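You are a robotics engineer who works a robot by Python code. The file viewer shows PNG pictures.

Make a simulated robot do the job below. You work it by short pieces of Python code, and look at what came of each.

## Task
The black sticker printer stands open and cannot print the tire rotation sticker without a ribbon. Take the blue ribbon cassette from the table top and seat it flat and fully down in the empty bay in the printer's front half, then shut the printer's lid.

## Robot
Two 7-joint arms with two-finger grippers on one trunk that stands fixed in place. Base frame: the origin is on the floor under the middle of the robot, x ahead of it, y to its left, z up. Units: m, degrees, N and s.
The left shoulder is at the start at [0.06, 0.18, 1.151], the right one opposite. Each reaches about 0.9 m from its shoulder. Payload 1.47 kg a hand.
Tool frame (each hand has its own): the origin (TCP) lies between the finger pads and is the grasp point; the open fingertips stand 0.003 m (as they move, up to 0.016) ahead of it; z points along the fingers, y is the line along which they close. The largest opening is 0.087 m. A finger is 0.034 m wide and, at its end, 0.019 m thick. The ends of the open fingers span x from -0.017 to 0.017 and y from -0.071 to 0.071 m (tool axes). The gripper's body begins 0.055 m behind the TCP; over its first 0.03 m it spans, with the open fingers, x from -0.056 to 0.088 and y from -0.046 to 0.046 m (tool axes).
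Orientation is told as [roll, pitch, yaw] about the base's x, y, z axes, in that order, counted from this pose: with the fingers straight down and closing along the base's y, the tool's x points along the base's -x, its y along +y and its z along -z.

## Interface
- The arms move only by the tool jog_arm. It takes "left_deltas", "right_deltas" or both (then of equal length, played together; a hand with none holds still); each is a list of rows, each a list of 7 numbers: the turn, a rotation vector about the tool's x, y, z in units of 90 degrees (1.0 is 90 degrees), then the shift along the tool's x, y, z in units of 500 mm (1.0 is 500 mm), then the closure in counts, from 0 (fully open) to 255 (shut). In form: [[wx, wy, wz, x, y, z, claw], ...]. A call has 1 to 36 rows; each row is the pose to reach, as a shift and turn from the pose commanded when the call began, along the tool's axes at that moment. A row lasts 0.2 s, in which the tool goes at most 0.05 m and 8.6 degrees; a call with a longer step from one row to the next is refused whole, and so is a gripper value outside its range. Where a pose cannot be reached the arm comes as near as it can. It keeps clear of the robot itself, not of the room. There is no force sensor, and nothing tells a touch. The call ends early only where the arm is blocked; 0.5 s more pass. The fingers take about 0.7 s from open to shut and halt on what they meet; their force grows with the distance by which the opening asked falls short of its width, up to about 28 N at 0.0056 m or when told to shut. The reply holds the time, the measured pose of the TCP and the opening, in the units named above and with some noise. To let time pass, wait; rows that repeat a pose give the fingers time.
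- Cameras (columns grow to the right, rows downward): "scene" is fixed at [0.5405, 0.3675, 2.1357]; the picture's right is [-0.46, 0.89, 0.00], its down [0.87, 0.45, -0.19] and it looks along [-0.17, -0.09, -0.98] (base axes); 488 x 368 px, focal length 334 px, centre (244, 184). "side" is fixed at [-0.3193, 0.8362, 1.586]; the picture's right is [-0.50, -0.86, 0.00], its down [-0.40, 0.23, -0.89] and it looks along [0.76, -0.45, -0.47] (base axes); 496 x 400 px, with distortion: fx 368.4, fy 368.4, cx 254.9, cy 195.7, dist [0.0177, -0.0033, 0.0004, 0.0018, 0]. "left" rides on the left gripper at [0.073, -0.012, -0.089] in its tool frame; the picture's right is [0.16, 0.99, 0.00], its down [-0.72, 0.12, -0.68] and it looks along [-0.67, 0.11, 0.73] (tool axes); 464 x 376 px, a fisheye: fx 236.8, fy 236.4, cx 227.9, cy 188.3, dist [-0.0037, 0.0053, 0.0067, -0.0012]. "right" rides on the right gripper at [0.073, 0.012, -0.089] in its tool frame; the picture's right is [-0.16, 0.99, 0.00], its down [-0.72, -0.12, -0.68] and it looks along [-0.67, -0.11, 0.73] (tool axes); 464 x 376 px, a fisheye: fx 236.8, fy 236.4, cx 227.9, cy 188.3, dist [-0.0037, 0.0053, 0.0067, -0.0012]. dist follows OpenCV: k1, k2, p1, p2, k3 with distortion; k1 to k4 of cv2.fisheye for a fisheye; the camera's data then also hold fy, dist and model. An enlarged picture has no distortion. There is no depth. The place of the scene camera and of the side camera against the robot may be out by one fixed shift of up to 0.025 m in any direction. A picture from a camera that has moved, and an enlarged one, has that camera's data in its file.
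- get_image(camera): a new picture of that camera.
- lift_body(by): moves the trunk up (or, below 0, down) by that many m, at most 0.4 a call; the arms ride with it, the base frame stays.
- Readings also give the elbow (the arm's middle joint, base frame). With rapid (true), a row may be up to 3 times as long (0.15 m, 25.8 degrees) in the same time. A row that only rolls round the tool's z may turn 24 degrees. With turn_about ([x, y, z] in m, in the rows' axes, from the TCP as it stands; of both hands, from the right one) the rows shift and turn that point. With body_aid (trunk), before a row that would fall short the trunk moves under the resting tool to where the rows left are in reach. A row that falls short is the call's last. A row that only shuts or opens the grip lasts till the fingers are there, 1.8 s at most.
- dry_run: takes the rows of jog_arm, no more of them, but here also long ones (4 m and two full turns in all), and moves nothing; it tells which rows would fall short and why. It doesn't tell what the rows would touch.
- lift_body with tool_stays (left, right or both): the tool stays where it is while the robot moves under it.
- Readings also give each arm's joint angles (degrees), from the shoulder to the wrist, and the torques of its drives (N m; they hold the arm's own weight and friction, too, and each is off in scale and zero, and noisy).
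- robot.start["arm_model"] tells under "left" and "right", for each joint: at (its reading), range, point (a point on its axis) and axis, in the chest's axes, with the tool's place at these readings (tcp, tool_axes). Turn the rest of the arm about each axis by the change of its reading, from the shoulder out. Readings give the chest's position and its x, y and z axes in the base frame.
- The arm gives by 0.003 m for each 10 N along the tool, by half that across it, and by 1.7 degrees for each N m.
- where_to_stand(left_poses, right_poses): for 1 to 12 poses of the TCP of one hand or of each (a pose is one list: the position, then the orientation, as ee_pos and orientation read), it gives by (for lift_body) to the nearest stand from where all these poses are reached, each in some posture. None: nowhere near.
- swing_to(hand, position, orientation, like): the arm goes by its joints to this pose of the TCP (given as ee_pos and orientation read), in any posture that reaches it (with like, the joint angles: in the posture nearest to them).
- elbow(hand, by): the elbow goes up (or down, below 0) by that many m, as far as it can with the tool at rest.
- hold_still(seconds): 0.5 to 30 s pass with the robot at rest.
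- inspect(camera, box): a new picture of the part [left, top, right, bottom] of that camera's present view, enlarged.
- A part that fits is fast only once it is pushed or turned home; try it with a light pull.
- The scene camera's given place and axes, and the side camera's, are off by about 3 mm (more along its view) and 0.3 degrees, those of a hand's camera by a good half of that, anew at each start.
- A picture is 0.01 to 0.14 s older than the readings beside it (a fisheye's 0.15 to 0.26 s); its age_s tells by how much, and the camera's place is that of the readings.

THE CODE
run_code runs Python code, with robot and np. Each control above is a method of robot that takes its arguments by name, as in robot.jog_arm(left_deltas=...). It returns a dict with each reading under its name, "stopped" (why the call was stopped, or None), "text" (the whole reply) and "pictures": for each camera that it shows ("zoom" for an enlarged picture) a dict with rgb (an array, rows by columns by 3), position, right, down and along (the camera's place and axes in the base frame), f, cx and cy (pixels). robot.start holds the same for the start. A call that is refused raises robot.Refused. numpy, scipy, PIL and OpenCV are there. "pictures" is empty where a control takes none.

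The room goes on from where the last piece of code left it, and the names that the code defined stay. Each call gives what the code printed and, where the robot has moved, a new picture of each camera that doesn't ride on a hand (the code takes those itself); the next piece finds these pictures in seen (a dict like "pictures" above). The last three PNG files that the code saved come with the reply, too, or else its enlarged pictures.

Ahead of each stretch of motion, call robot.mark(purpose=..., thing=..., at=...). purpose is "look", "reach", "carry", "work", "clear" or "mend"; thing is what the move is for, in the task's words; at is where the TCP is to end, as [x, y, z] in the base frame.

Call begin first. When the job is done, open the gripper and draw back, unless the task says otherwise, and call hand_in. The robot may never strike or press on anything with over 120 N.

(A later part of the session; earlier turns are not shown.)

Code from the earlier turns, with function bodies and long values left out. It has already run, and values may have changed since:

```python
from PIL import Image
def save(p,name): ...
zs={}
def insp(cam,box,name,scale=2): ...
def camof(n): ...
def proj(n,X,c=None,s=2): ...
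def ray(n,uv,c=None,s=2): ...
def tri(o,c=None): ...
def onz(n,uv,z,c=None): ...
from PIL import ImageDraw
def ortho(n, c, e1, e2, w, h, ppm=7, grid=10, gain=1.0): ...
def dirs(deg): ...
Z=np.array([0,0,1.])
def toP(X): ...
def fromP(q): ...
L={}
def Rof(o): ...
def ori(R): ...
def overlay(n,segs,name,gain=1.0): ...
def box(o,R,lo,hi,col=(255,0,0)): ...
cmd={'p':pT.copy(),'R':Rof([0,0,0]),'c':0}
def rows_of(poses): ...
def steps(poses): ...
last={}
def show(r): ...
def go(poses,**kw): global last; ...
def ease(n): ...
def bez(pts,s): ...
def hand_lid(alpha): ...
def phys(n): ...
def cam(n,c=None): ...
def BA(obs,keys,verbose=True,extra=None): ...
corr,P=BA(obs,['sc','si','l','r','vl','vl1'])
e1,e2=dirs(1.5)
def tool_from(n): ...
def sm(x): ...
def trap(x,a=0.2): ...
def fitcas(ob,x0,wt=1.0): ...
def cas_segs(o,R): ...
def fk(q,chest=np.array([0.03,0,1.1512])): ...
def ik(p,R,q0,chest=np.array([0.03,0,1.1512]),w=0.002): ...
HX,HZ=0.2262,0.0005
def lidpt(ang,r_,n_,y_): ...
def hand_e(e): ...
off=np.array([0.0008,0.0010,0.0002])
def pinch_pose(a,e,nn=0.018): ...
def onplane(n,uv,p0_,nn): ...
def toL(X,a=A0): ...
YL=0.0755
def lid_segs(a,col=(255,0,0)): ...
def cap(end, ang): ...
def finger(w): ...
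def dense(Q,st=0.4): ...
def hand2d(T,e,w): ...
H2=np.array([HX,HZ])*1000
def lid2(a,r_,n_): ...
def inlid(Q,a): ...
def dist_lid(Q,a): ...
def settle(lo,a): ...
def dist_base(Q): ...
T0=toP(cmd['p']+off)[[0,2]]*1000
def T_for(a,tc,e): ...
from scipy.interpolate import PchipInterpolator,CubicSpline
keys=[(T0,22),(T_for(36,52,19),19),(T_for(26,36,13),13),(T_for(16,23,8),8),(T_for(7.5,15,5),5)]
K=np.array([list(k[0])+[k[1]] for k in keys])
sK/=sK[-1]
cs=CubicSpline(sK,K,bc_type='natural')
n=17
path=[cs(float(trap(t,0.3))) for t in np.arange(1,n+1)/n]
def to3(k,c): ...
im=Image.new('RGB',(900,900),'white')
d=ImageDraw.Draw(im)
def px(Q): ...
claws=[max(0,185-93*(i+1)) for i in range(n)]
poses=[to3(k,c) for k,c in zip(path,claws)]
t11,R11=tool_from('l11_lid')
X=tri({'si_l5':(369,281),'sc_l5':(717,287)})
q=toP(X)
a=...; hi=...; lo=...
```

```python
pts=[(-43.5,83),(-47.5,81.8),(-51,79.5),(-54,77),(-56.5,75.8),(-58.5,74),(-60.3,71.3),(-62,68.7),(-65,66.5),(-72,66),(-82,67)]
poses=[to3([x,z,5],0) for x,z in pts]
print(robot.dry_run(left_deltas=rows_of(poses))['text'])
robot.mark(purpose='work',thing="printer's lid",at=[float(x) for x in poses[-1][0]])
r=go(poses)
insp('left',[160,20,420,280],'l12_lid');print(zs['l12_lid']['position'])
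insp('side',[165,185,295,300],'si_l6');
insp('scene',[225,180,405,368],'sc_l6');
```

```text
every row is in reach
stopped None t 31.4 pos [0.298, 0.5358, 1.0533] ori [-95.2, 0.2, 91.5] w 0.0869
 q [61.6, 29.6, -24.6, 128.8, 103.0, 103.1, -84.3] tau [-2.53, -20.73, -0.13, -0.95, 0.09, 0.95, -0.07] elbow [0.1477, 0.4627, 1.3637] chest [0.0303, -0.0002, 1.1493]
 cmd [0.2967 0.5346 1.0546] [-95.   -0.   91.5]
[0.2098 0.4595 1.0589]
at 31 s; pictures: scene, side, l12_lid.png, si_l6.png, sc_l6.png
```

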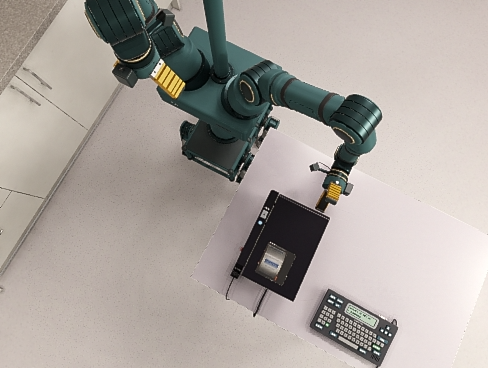

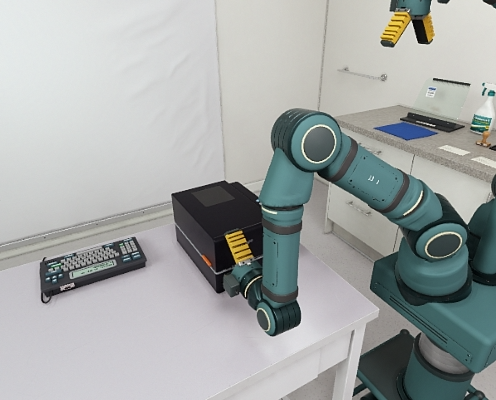

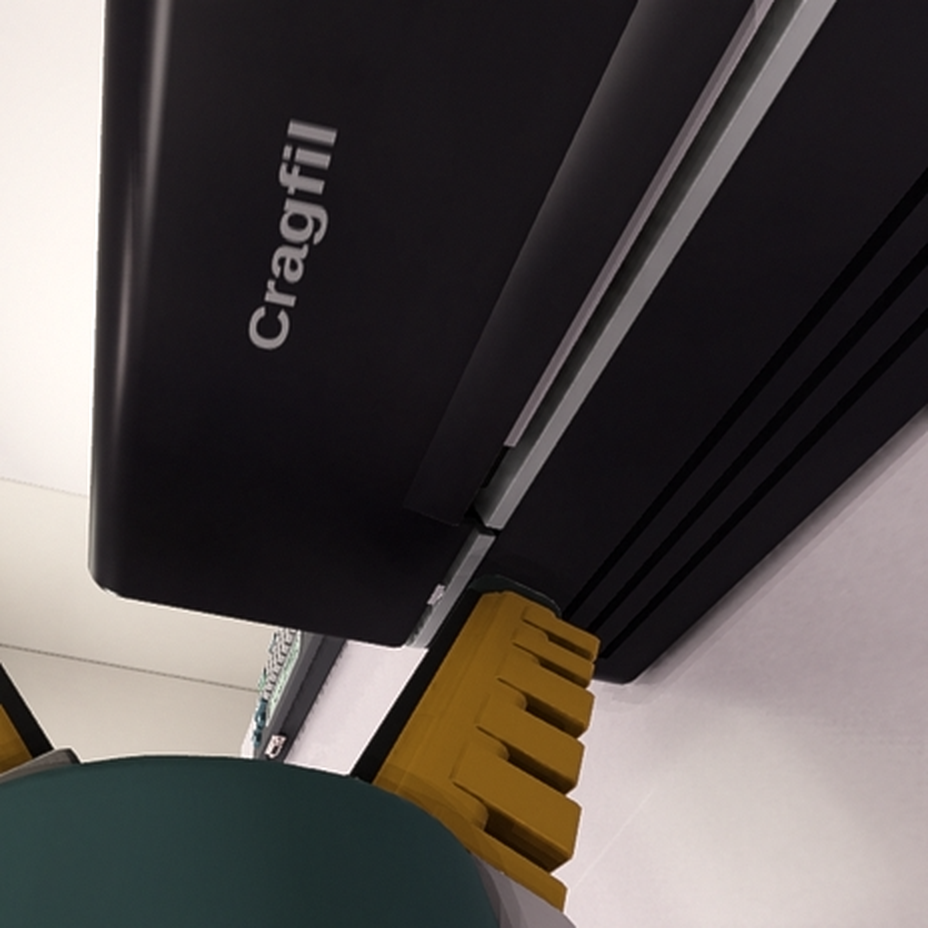

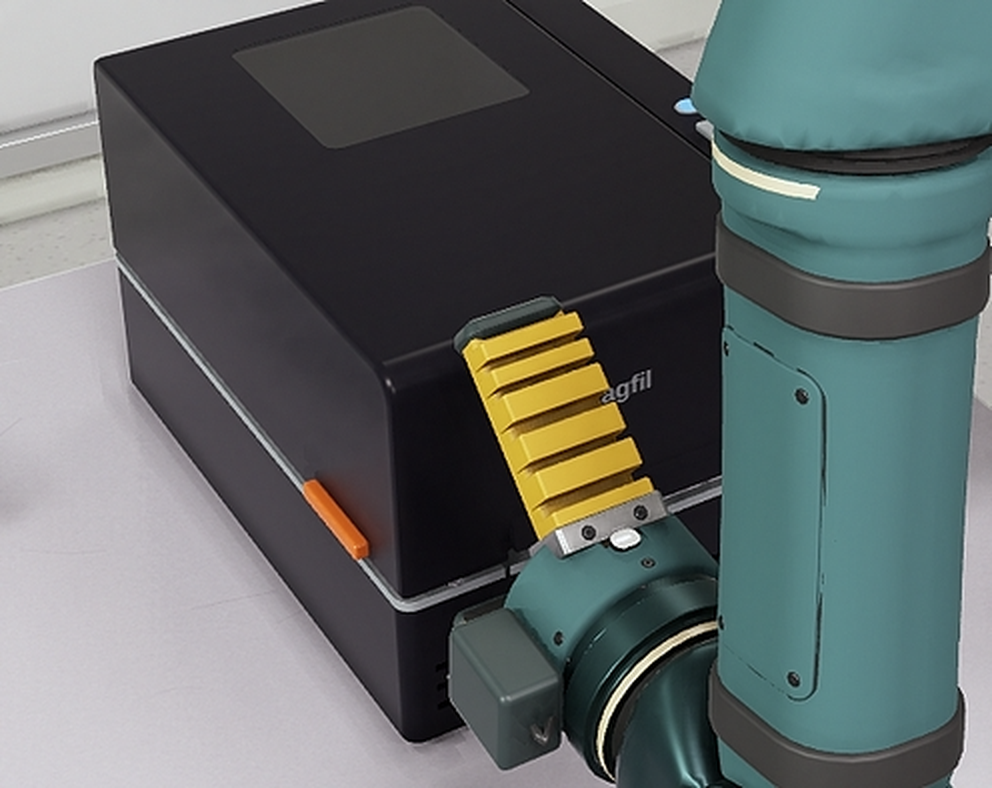

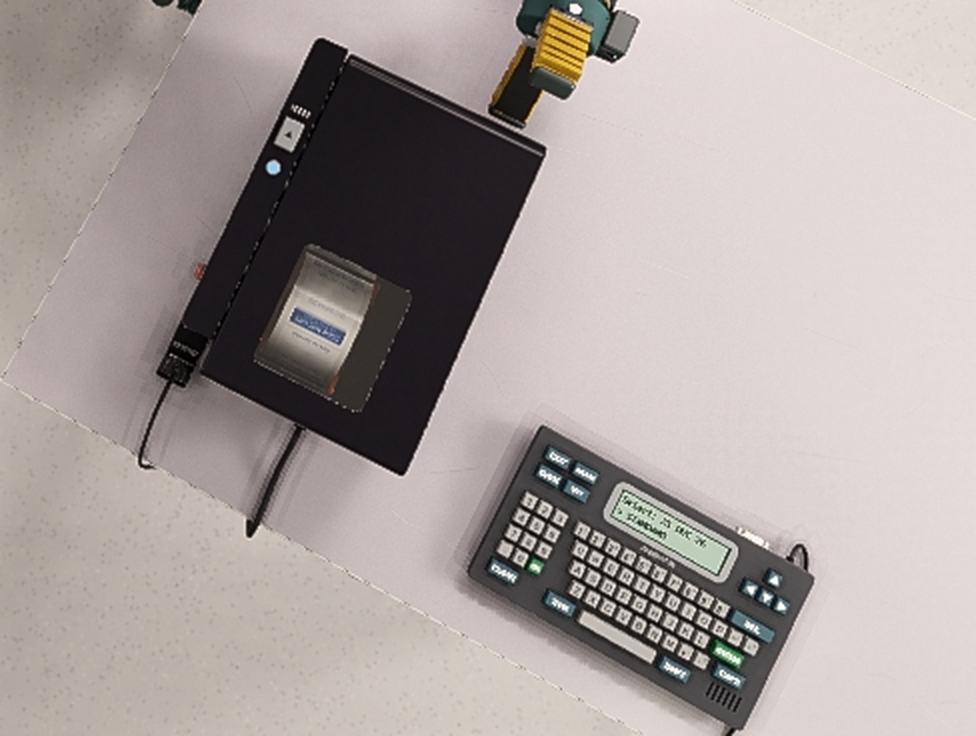

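```python
p0=cmd['p'].copy(); pe=p0+np.array([-0.045,0.04,0.12])
ctrl=[p0,p0+[-0.035,0.005,0.03],pe]
poses=[(bez(ctrl,s),hand_e(5-20*s),0) for s in ease(7)]
print(steps(poses)); t=robot.dry_run(left_deltas=rows_of(poses))['text'];print(t)
assert 'every row is in reach' in t
robot.mark(purpose='clear',thing="printer's lid",at=[float(x) for x in pe])
r=go(poses)
insp('side',[165,175,295,300],'si_end');
insp('scene',[322,290,392,345],'sc_disp');
insp('left',[160,60,440,340],'l13_end');
print('printer shift px',proj('sc_l6',P['lamp'])-(273,167))
X=tri({'si_l6':(387,364),'sc_l6':(545,152)});q=toP(X);print('lid corner',q*1000,'angle',np.degrees(np.arctan2(q[2]-HZ,HX-q[0]))-18.2)
```

```text
(np.float64(0.030772335170885273), np.float64(4.256559766763855))
every row is in reach
stopped None t 33.2 pos [0.2514, 0.5749, 1.1752] ori [-75.0, -0.1, 91.6] w 0.0869
 q [56.4, 0.9, -32.9, 123.6, 83.1, 76.5, -53.3] tau [-0.6, -15.08, 0.76, -3.86, 1.01, 0.76, -0.14] elbow [0.0631, 0.3419, 1.4742] chest [0.0303, -0.0003, 1.1493]
 cmd [0.2517 0.5746 1.1746] [-75.   -0.   91.5]
printer shift px [-0.059  -0.0725]
lid corner [-45.123   99.5143  98.5533] angle 1.669326263004578
at 33 s; pictures: scene, side, si_end.png, sc_disp.png, l13_end.png
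```

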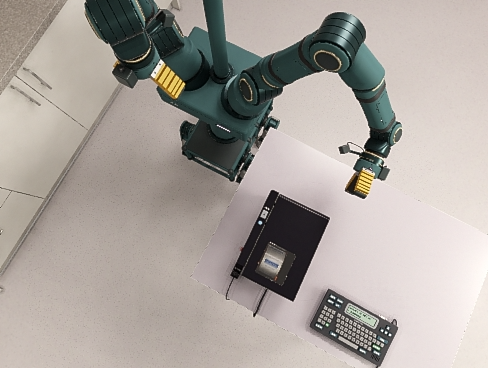

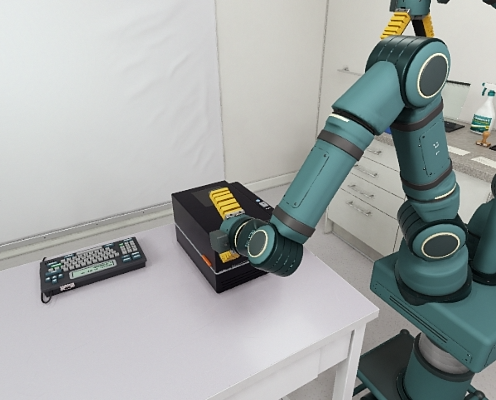

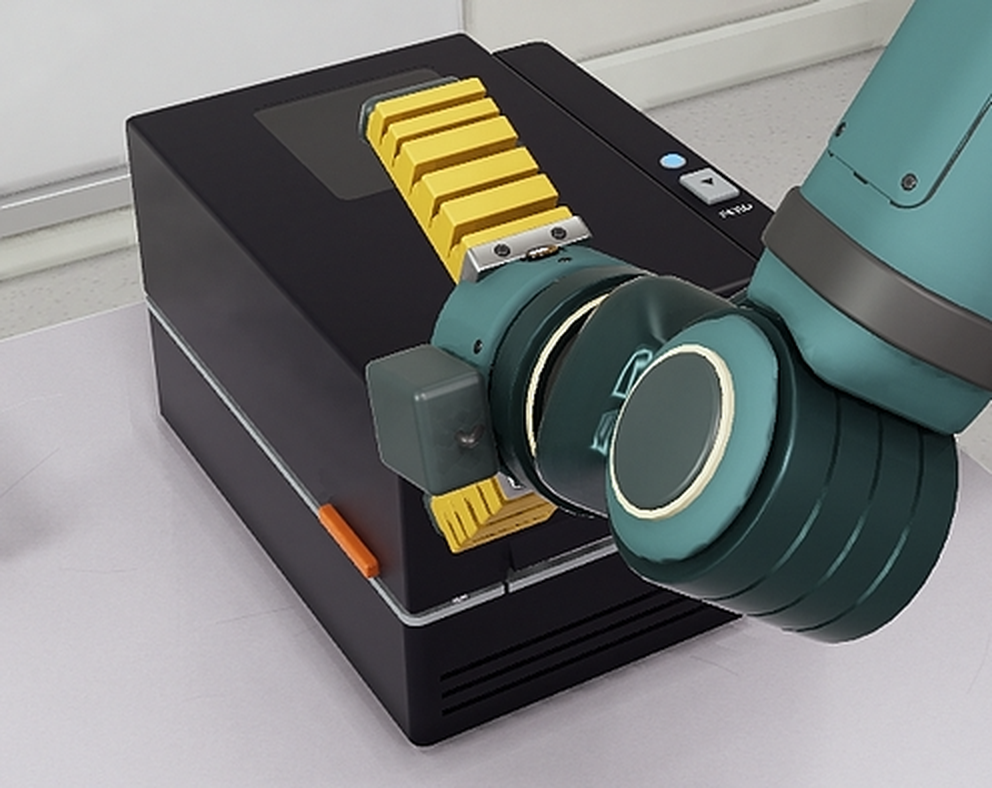

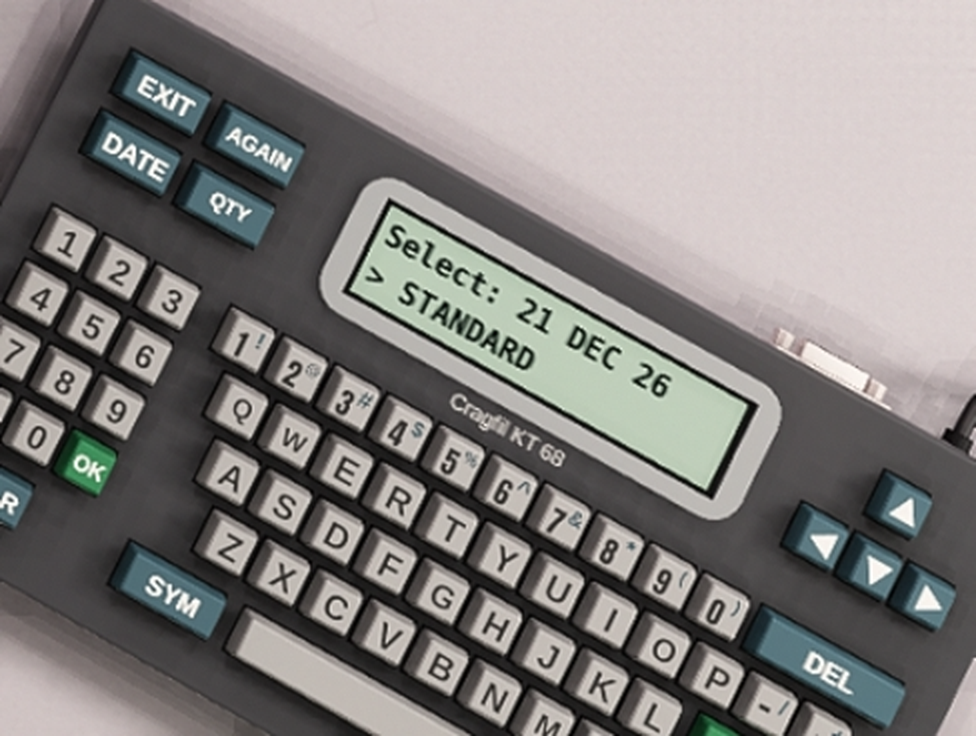

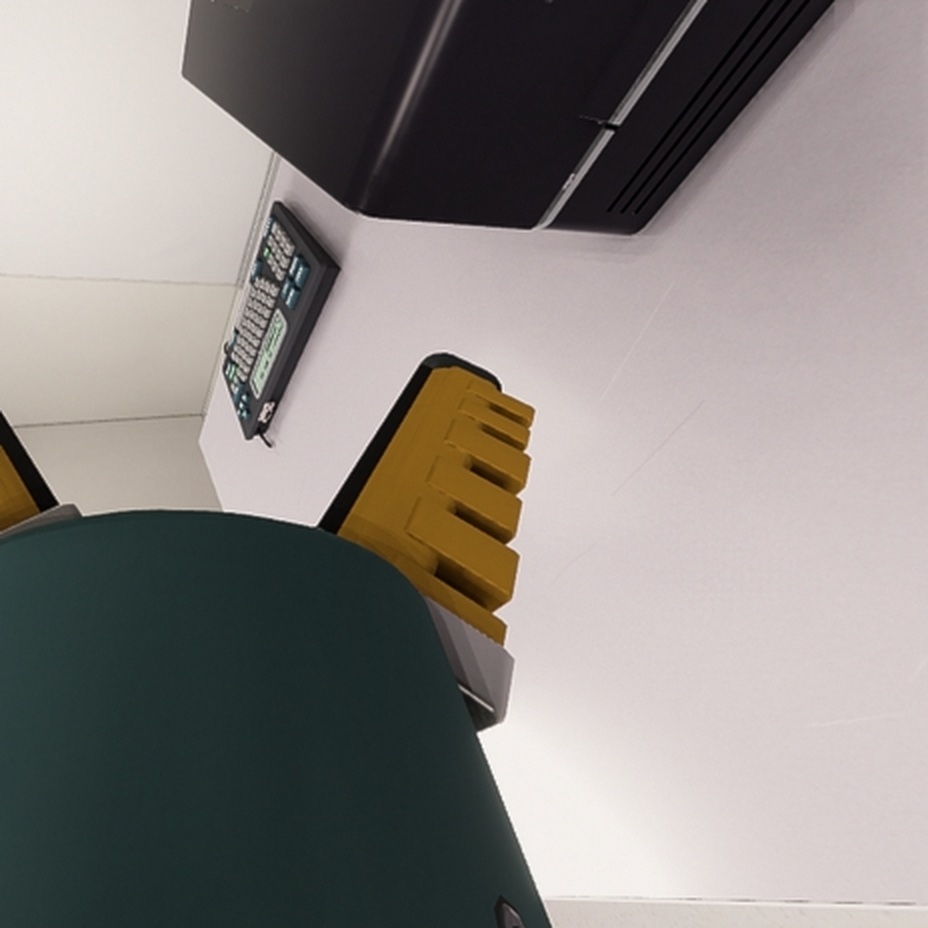

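```python
insp('side',[198,250,238,286],'si_seam')
a=ortho('si_end',fromP([0.085,0.101,0.02]),-e1,Z,320,170,ppm=3,grid=10,gain=1.5);a.save('o1.png')
b=ortho('l12_lid',fromP([-0.0535,0.05,0.02]),-e2,Z,120,100,ppm=8,grid=5,gain=1.8);b.save('o2.png')
for ang in (0,0.5,1.7):
    print(ang,proj('si_l6',lidpt(ang,*toL(L['tab_top']))),proj('si_l6',lidpt(ang,*toL(P['lmagP']))))
```

```text
0 [355.2705 557.6133] [452.7532 578.7003]
0.5 [354.8444 552.664 ] [452.4734 573.4025]
1.7 [353.7232 540.6307] [451.6883 560.5075]
at 33 s; pictures: si_seam.png, o1.png, o2.png
```

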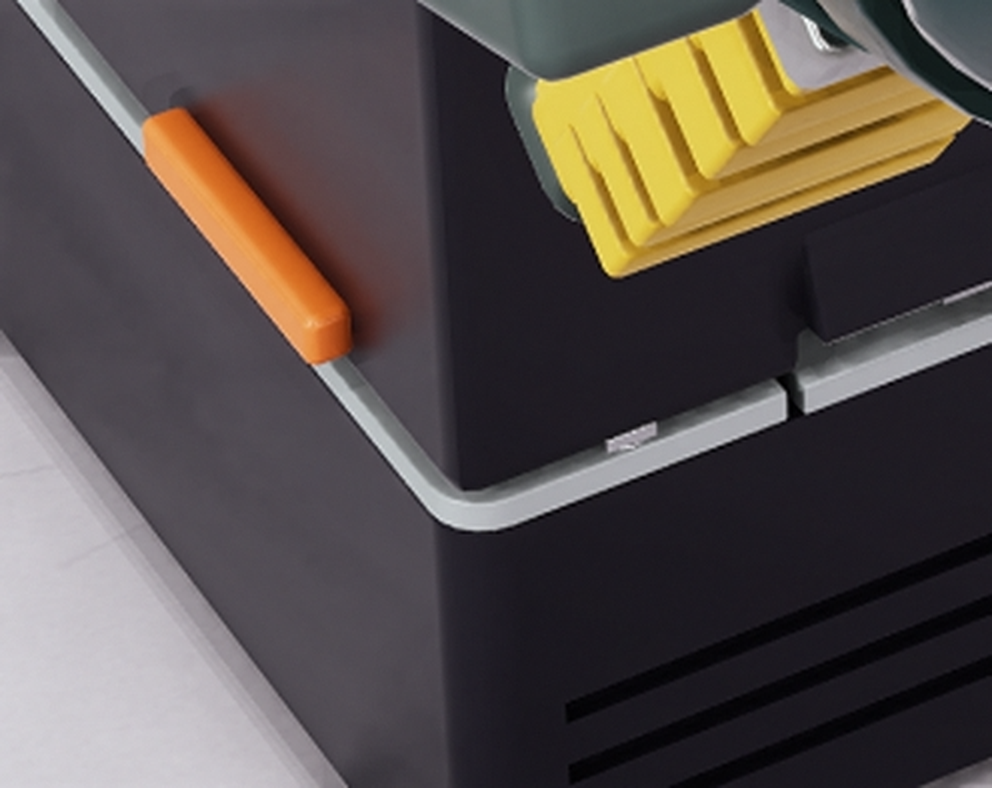

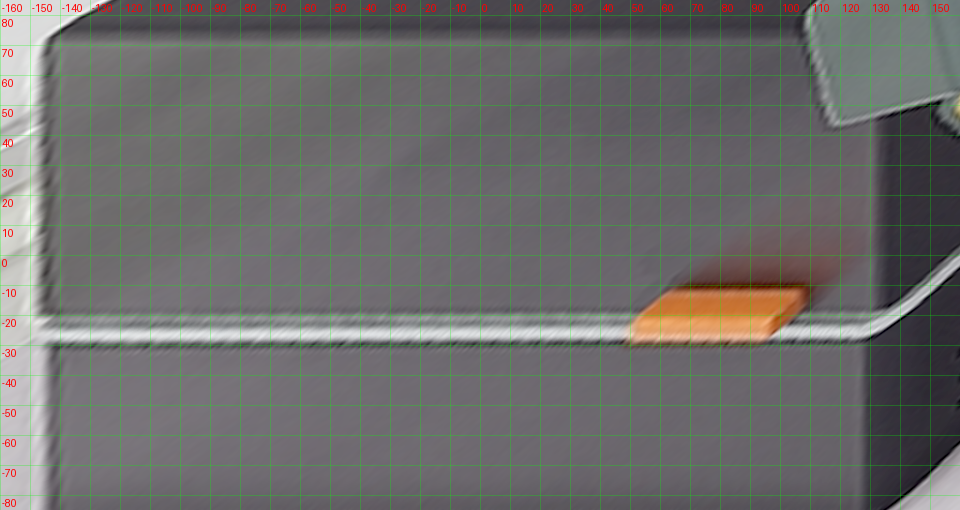

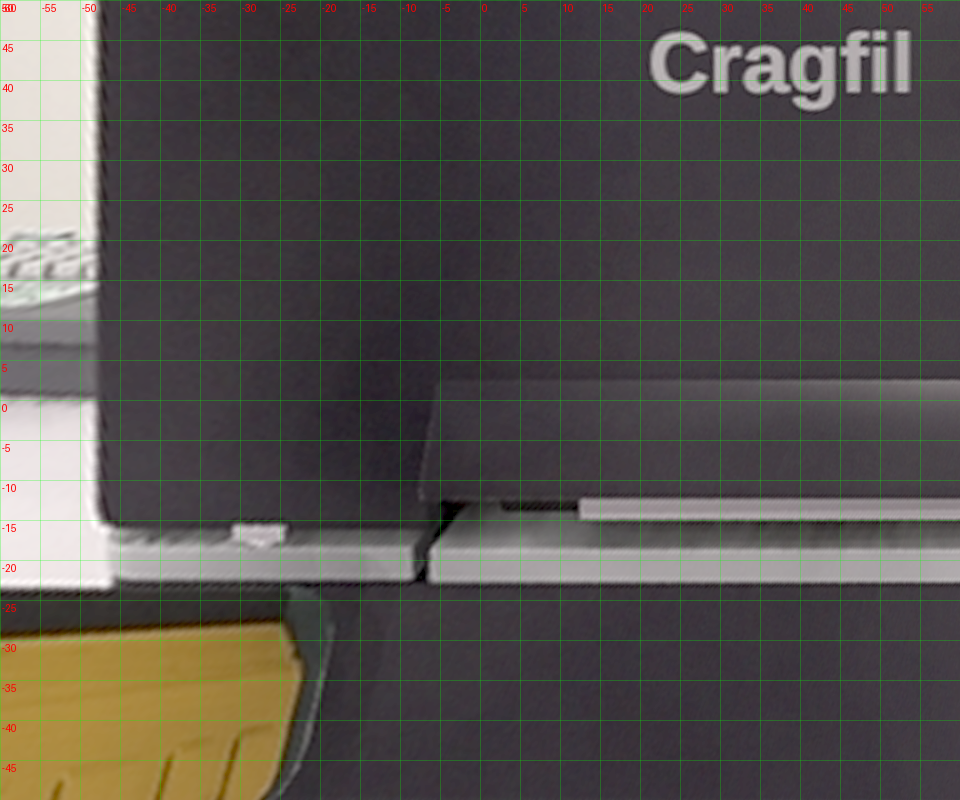

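Request:
hand_in()

```text
Handed in.
```

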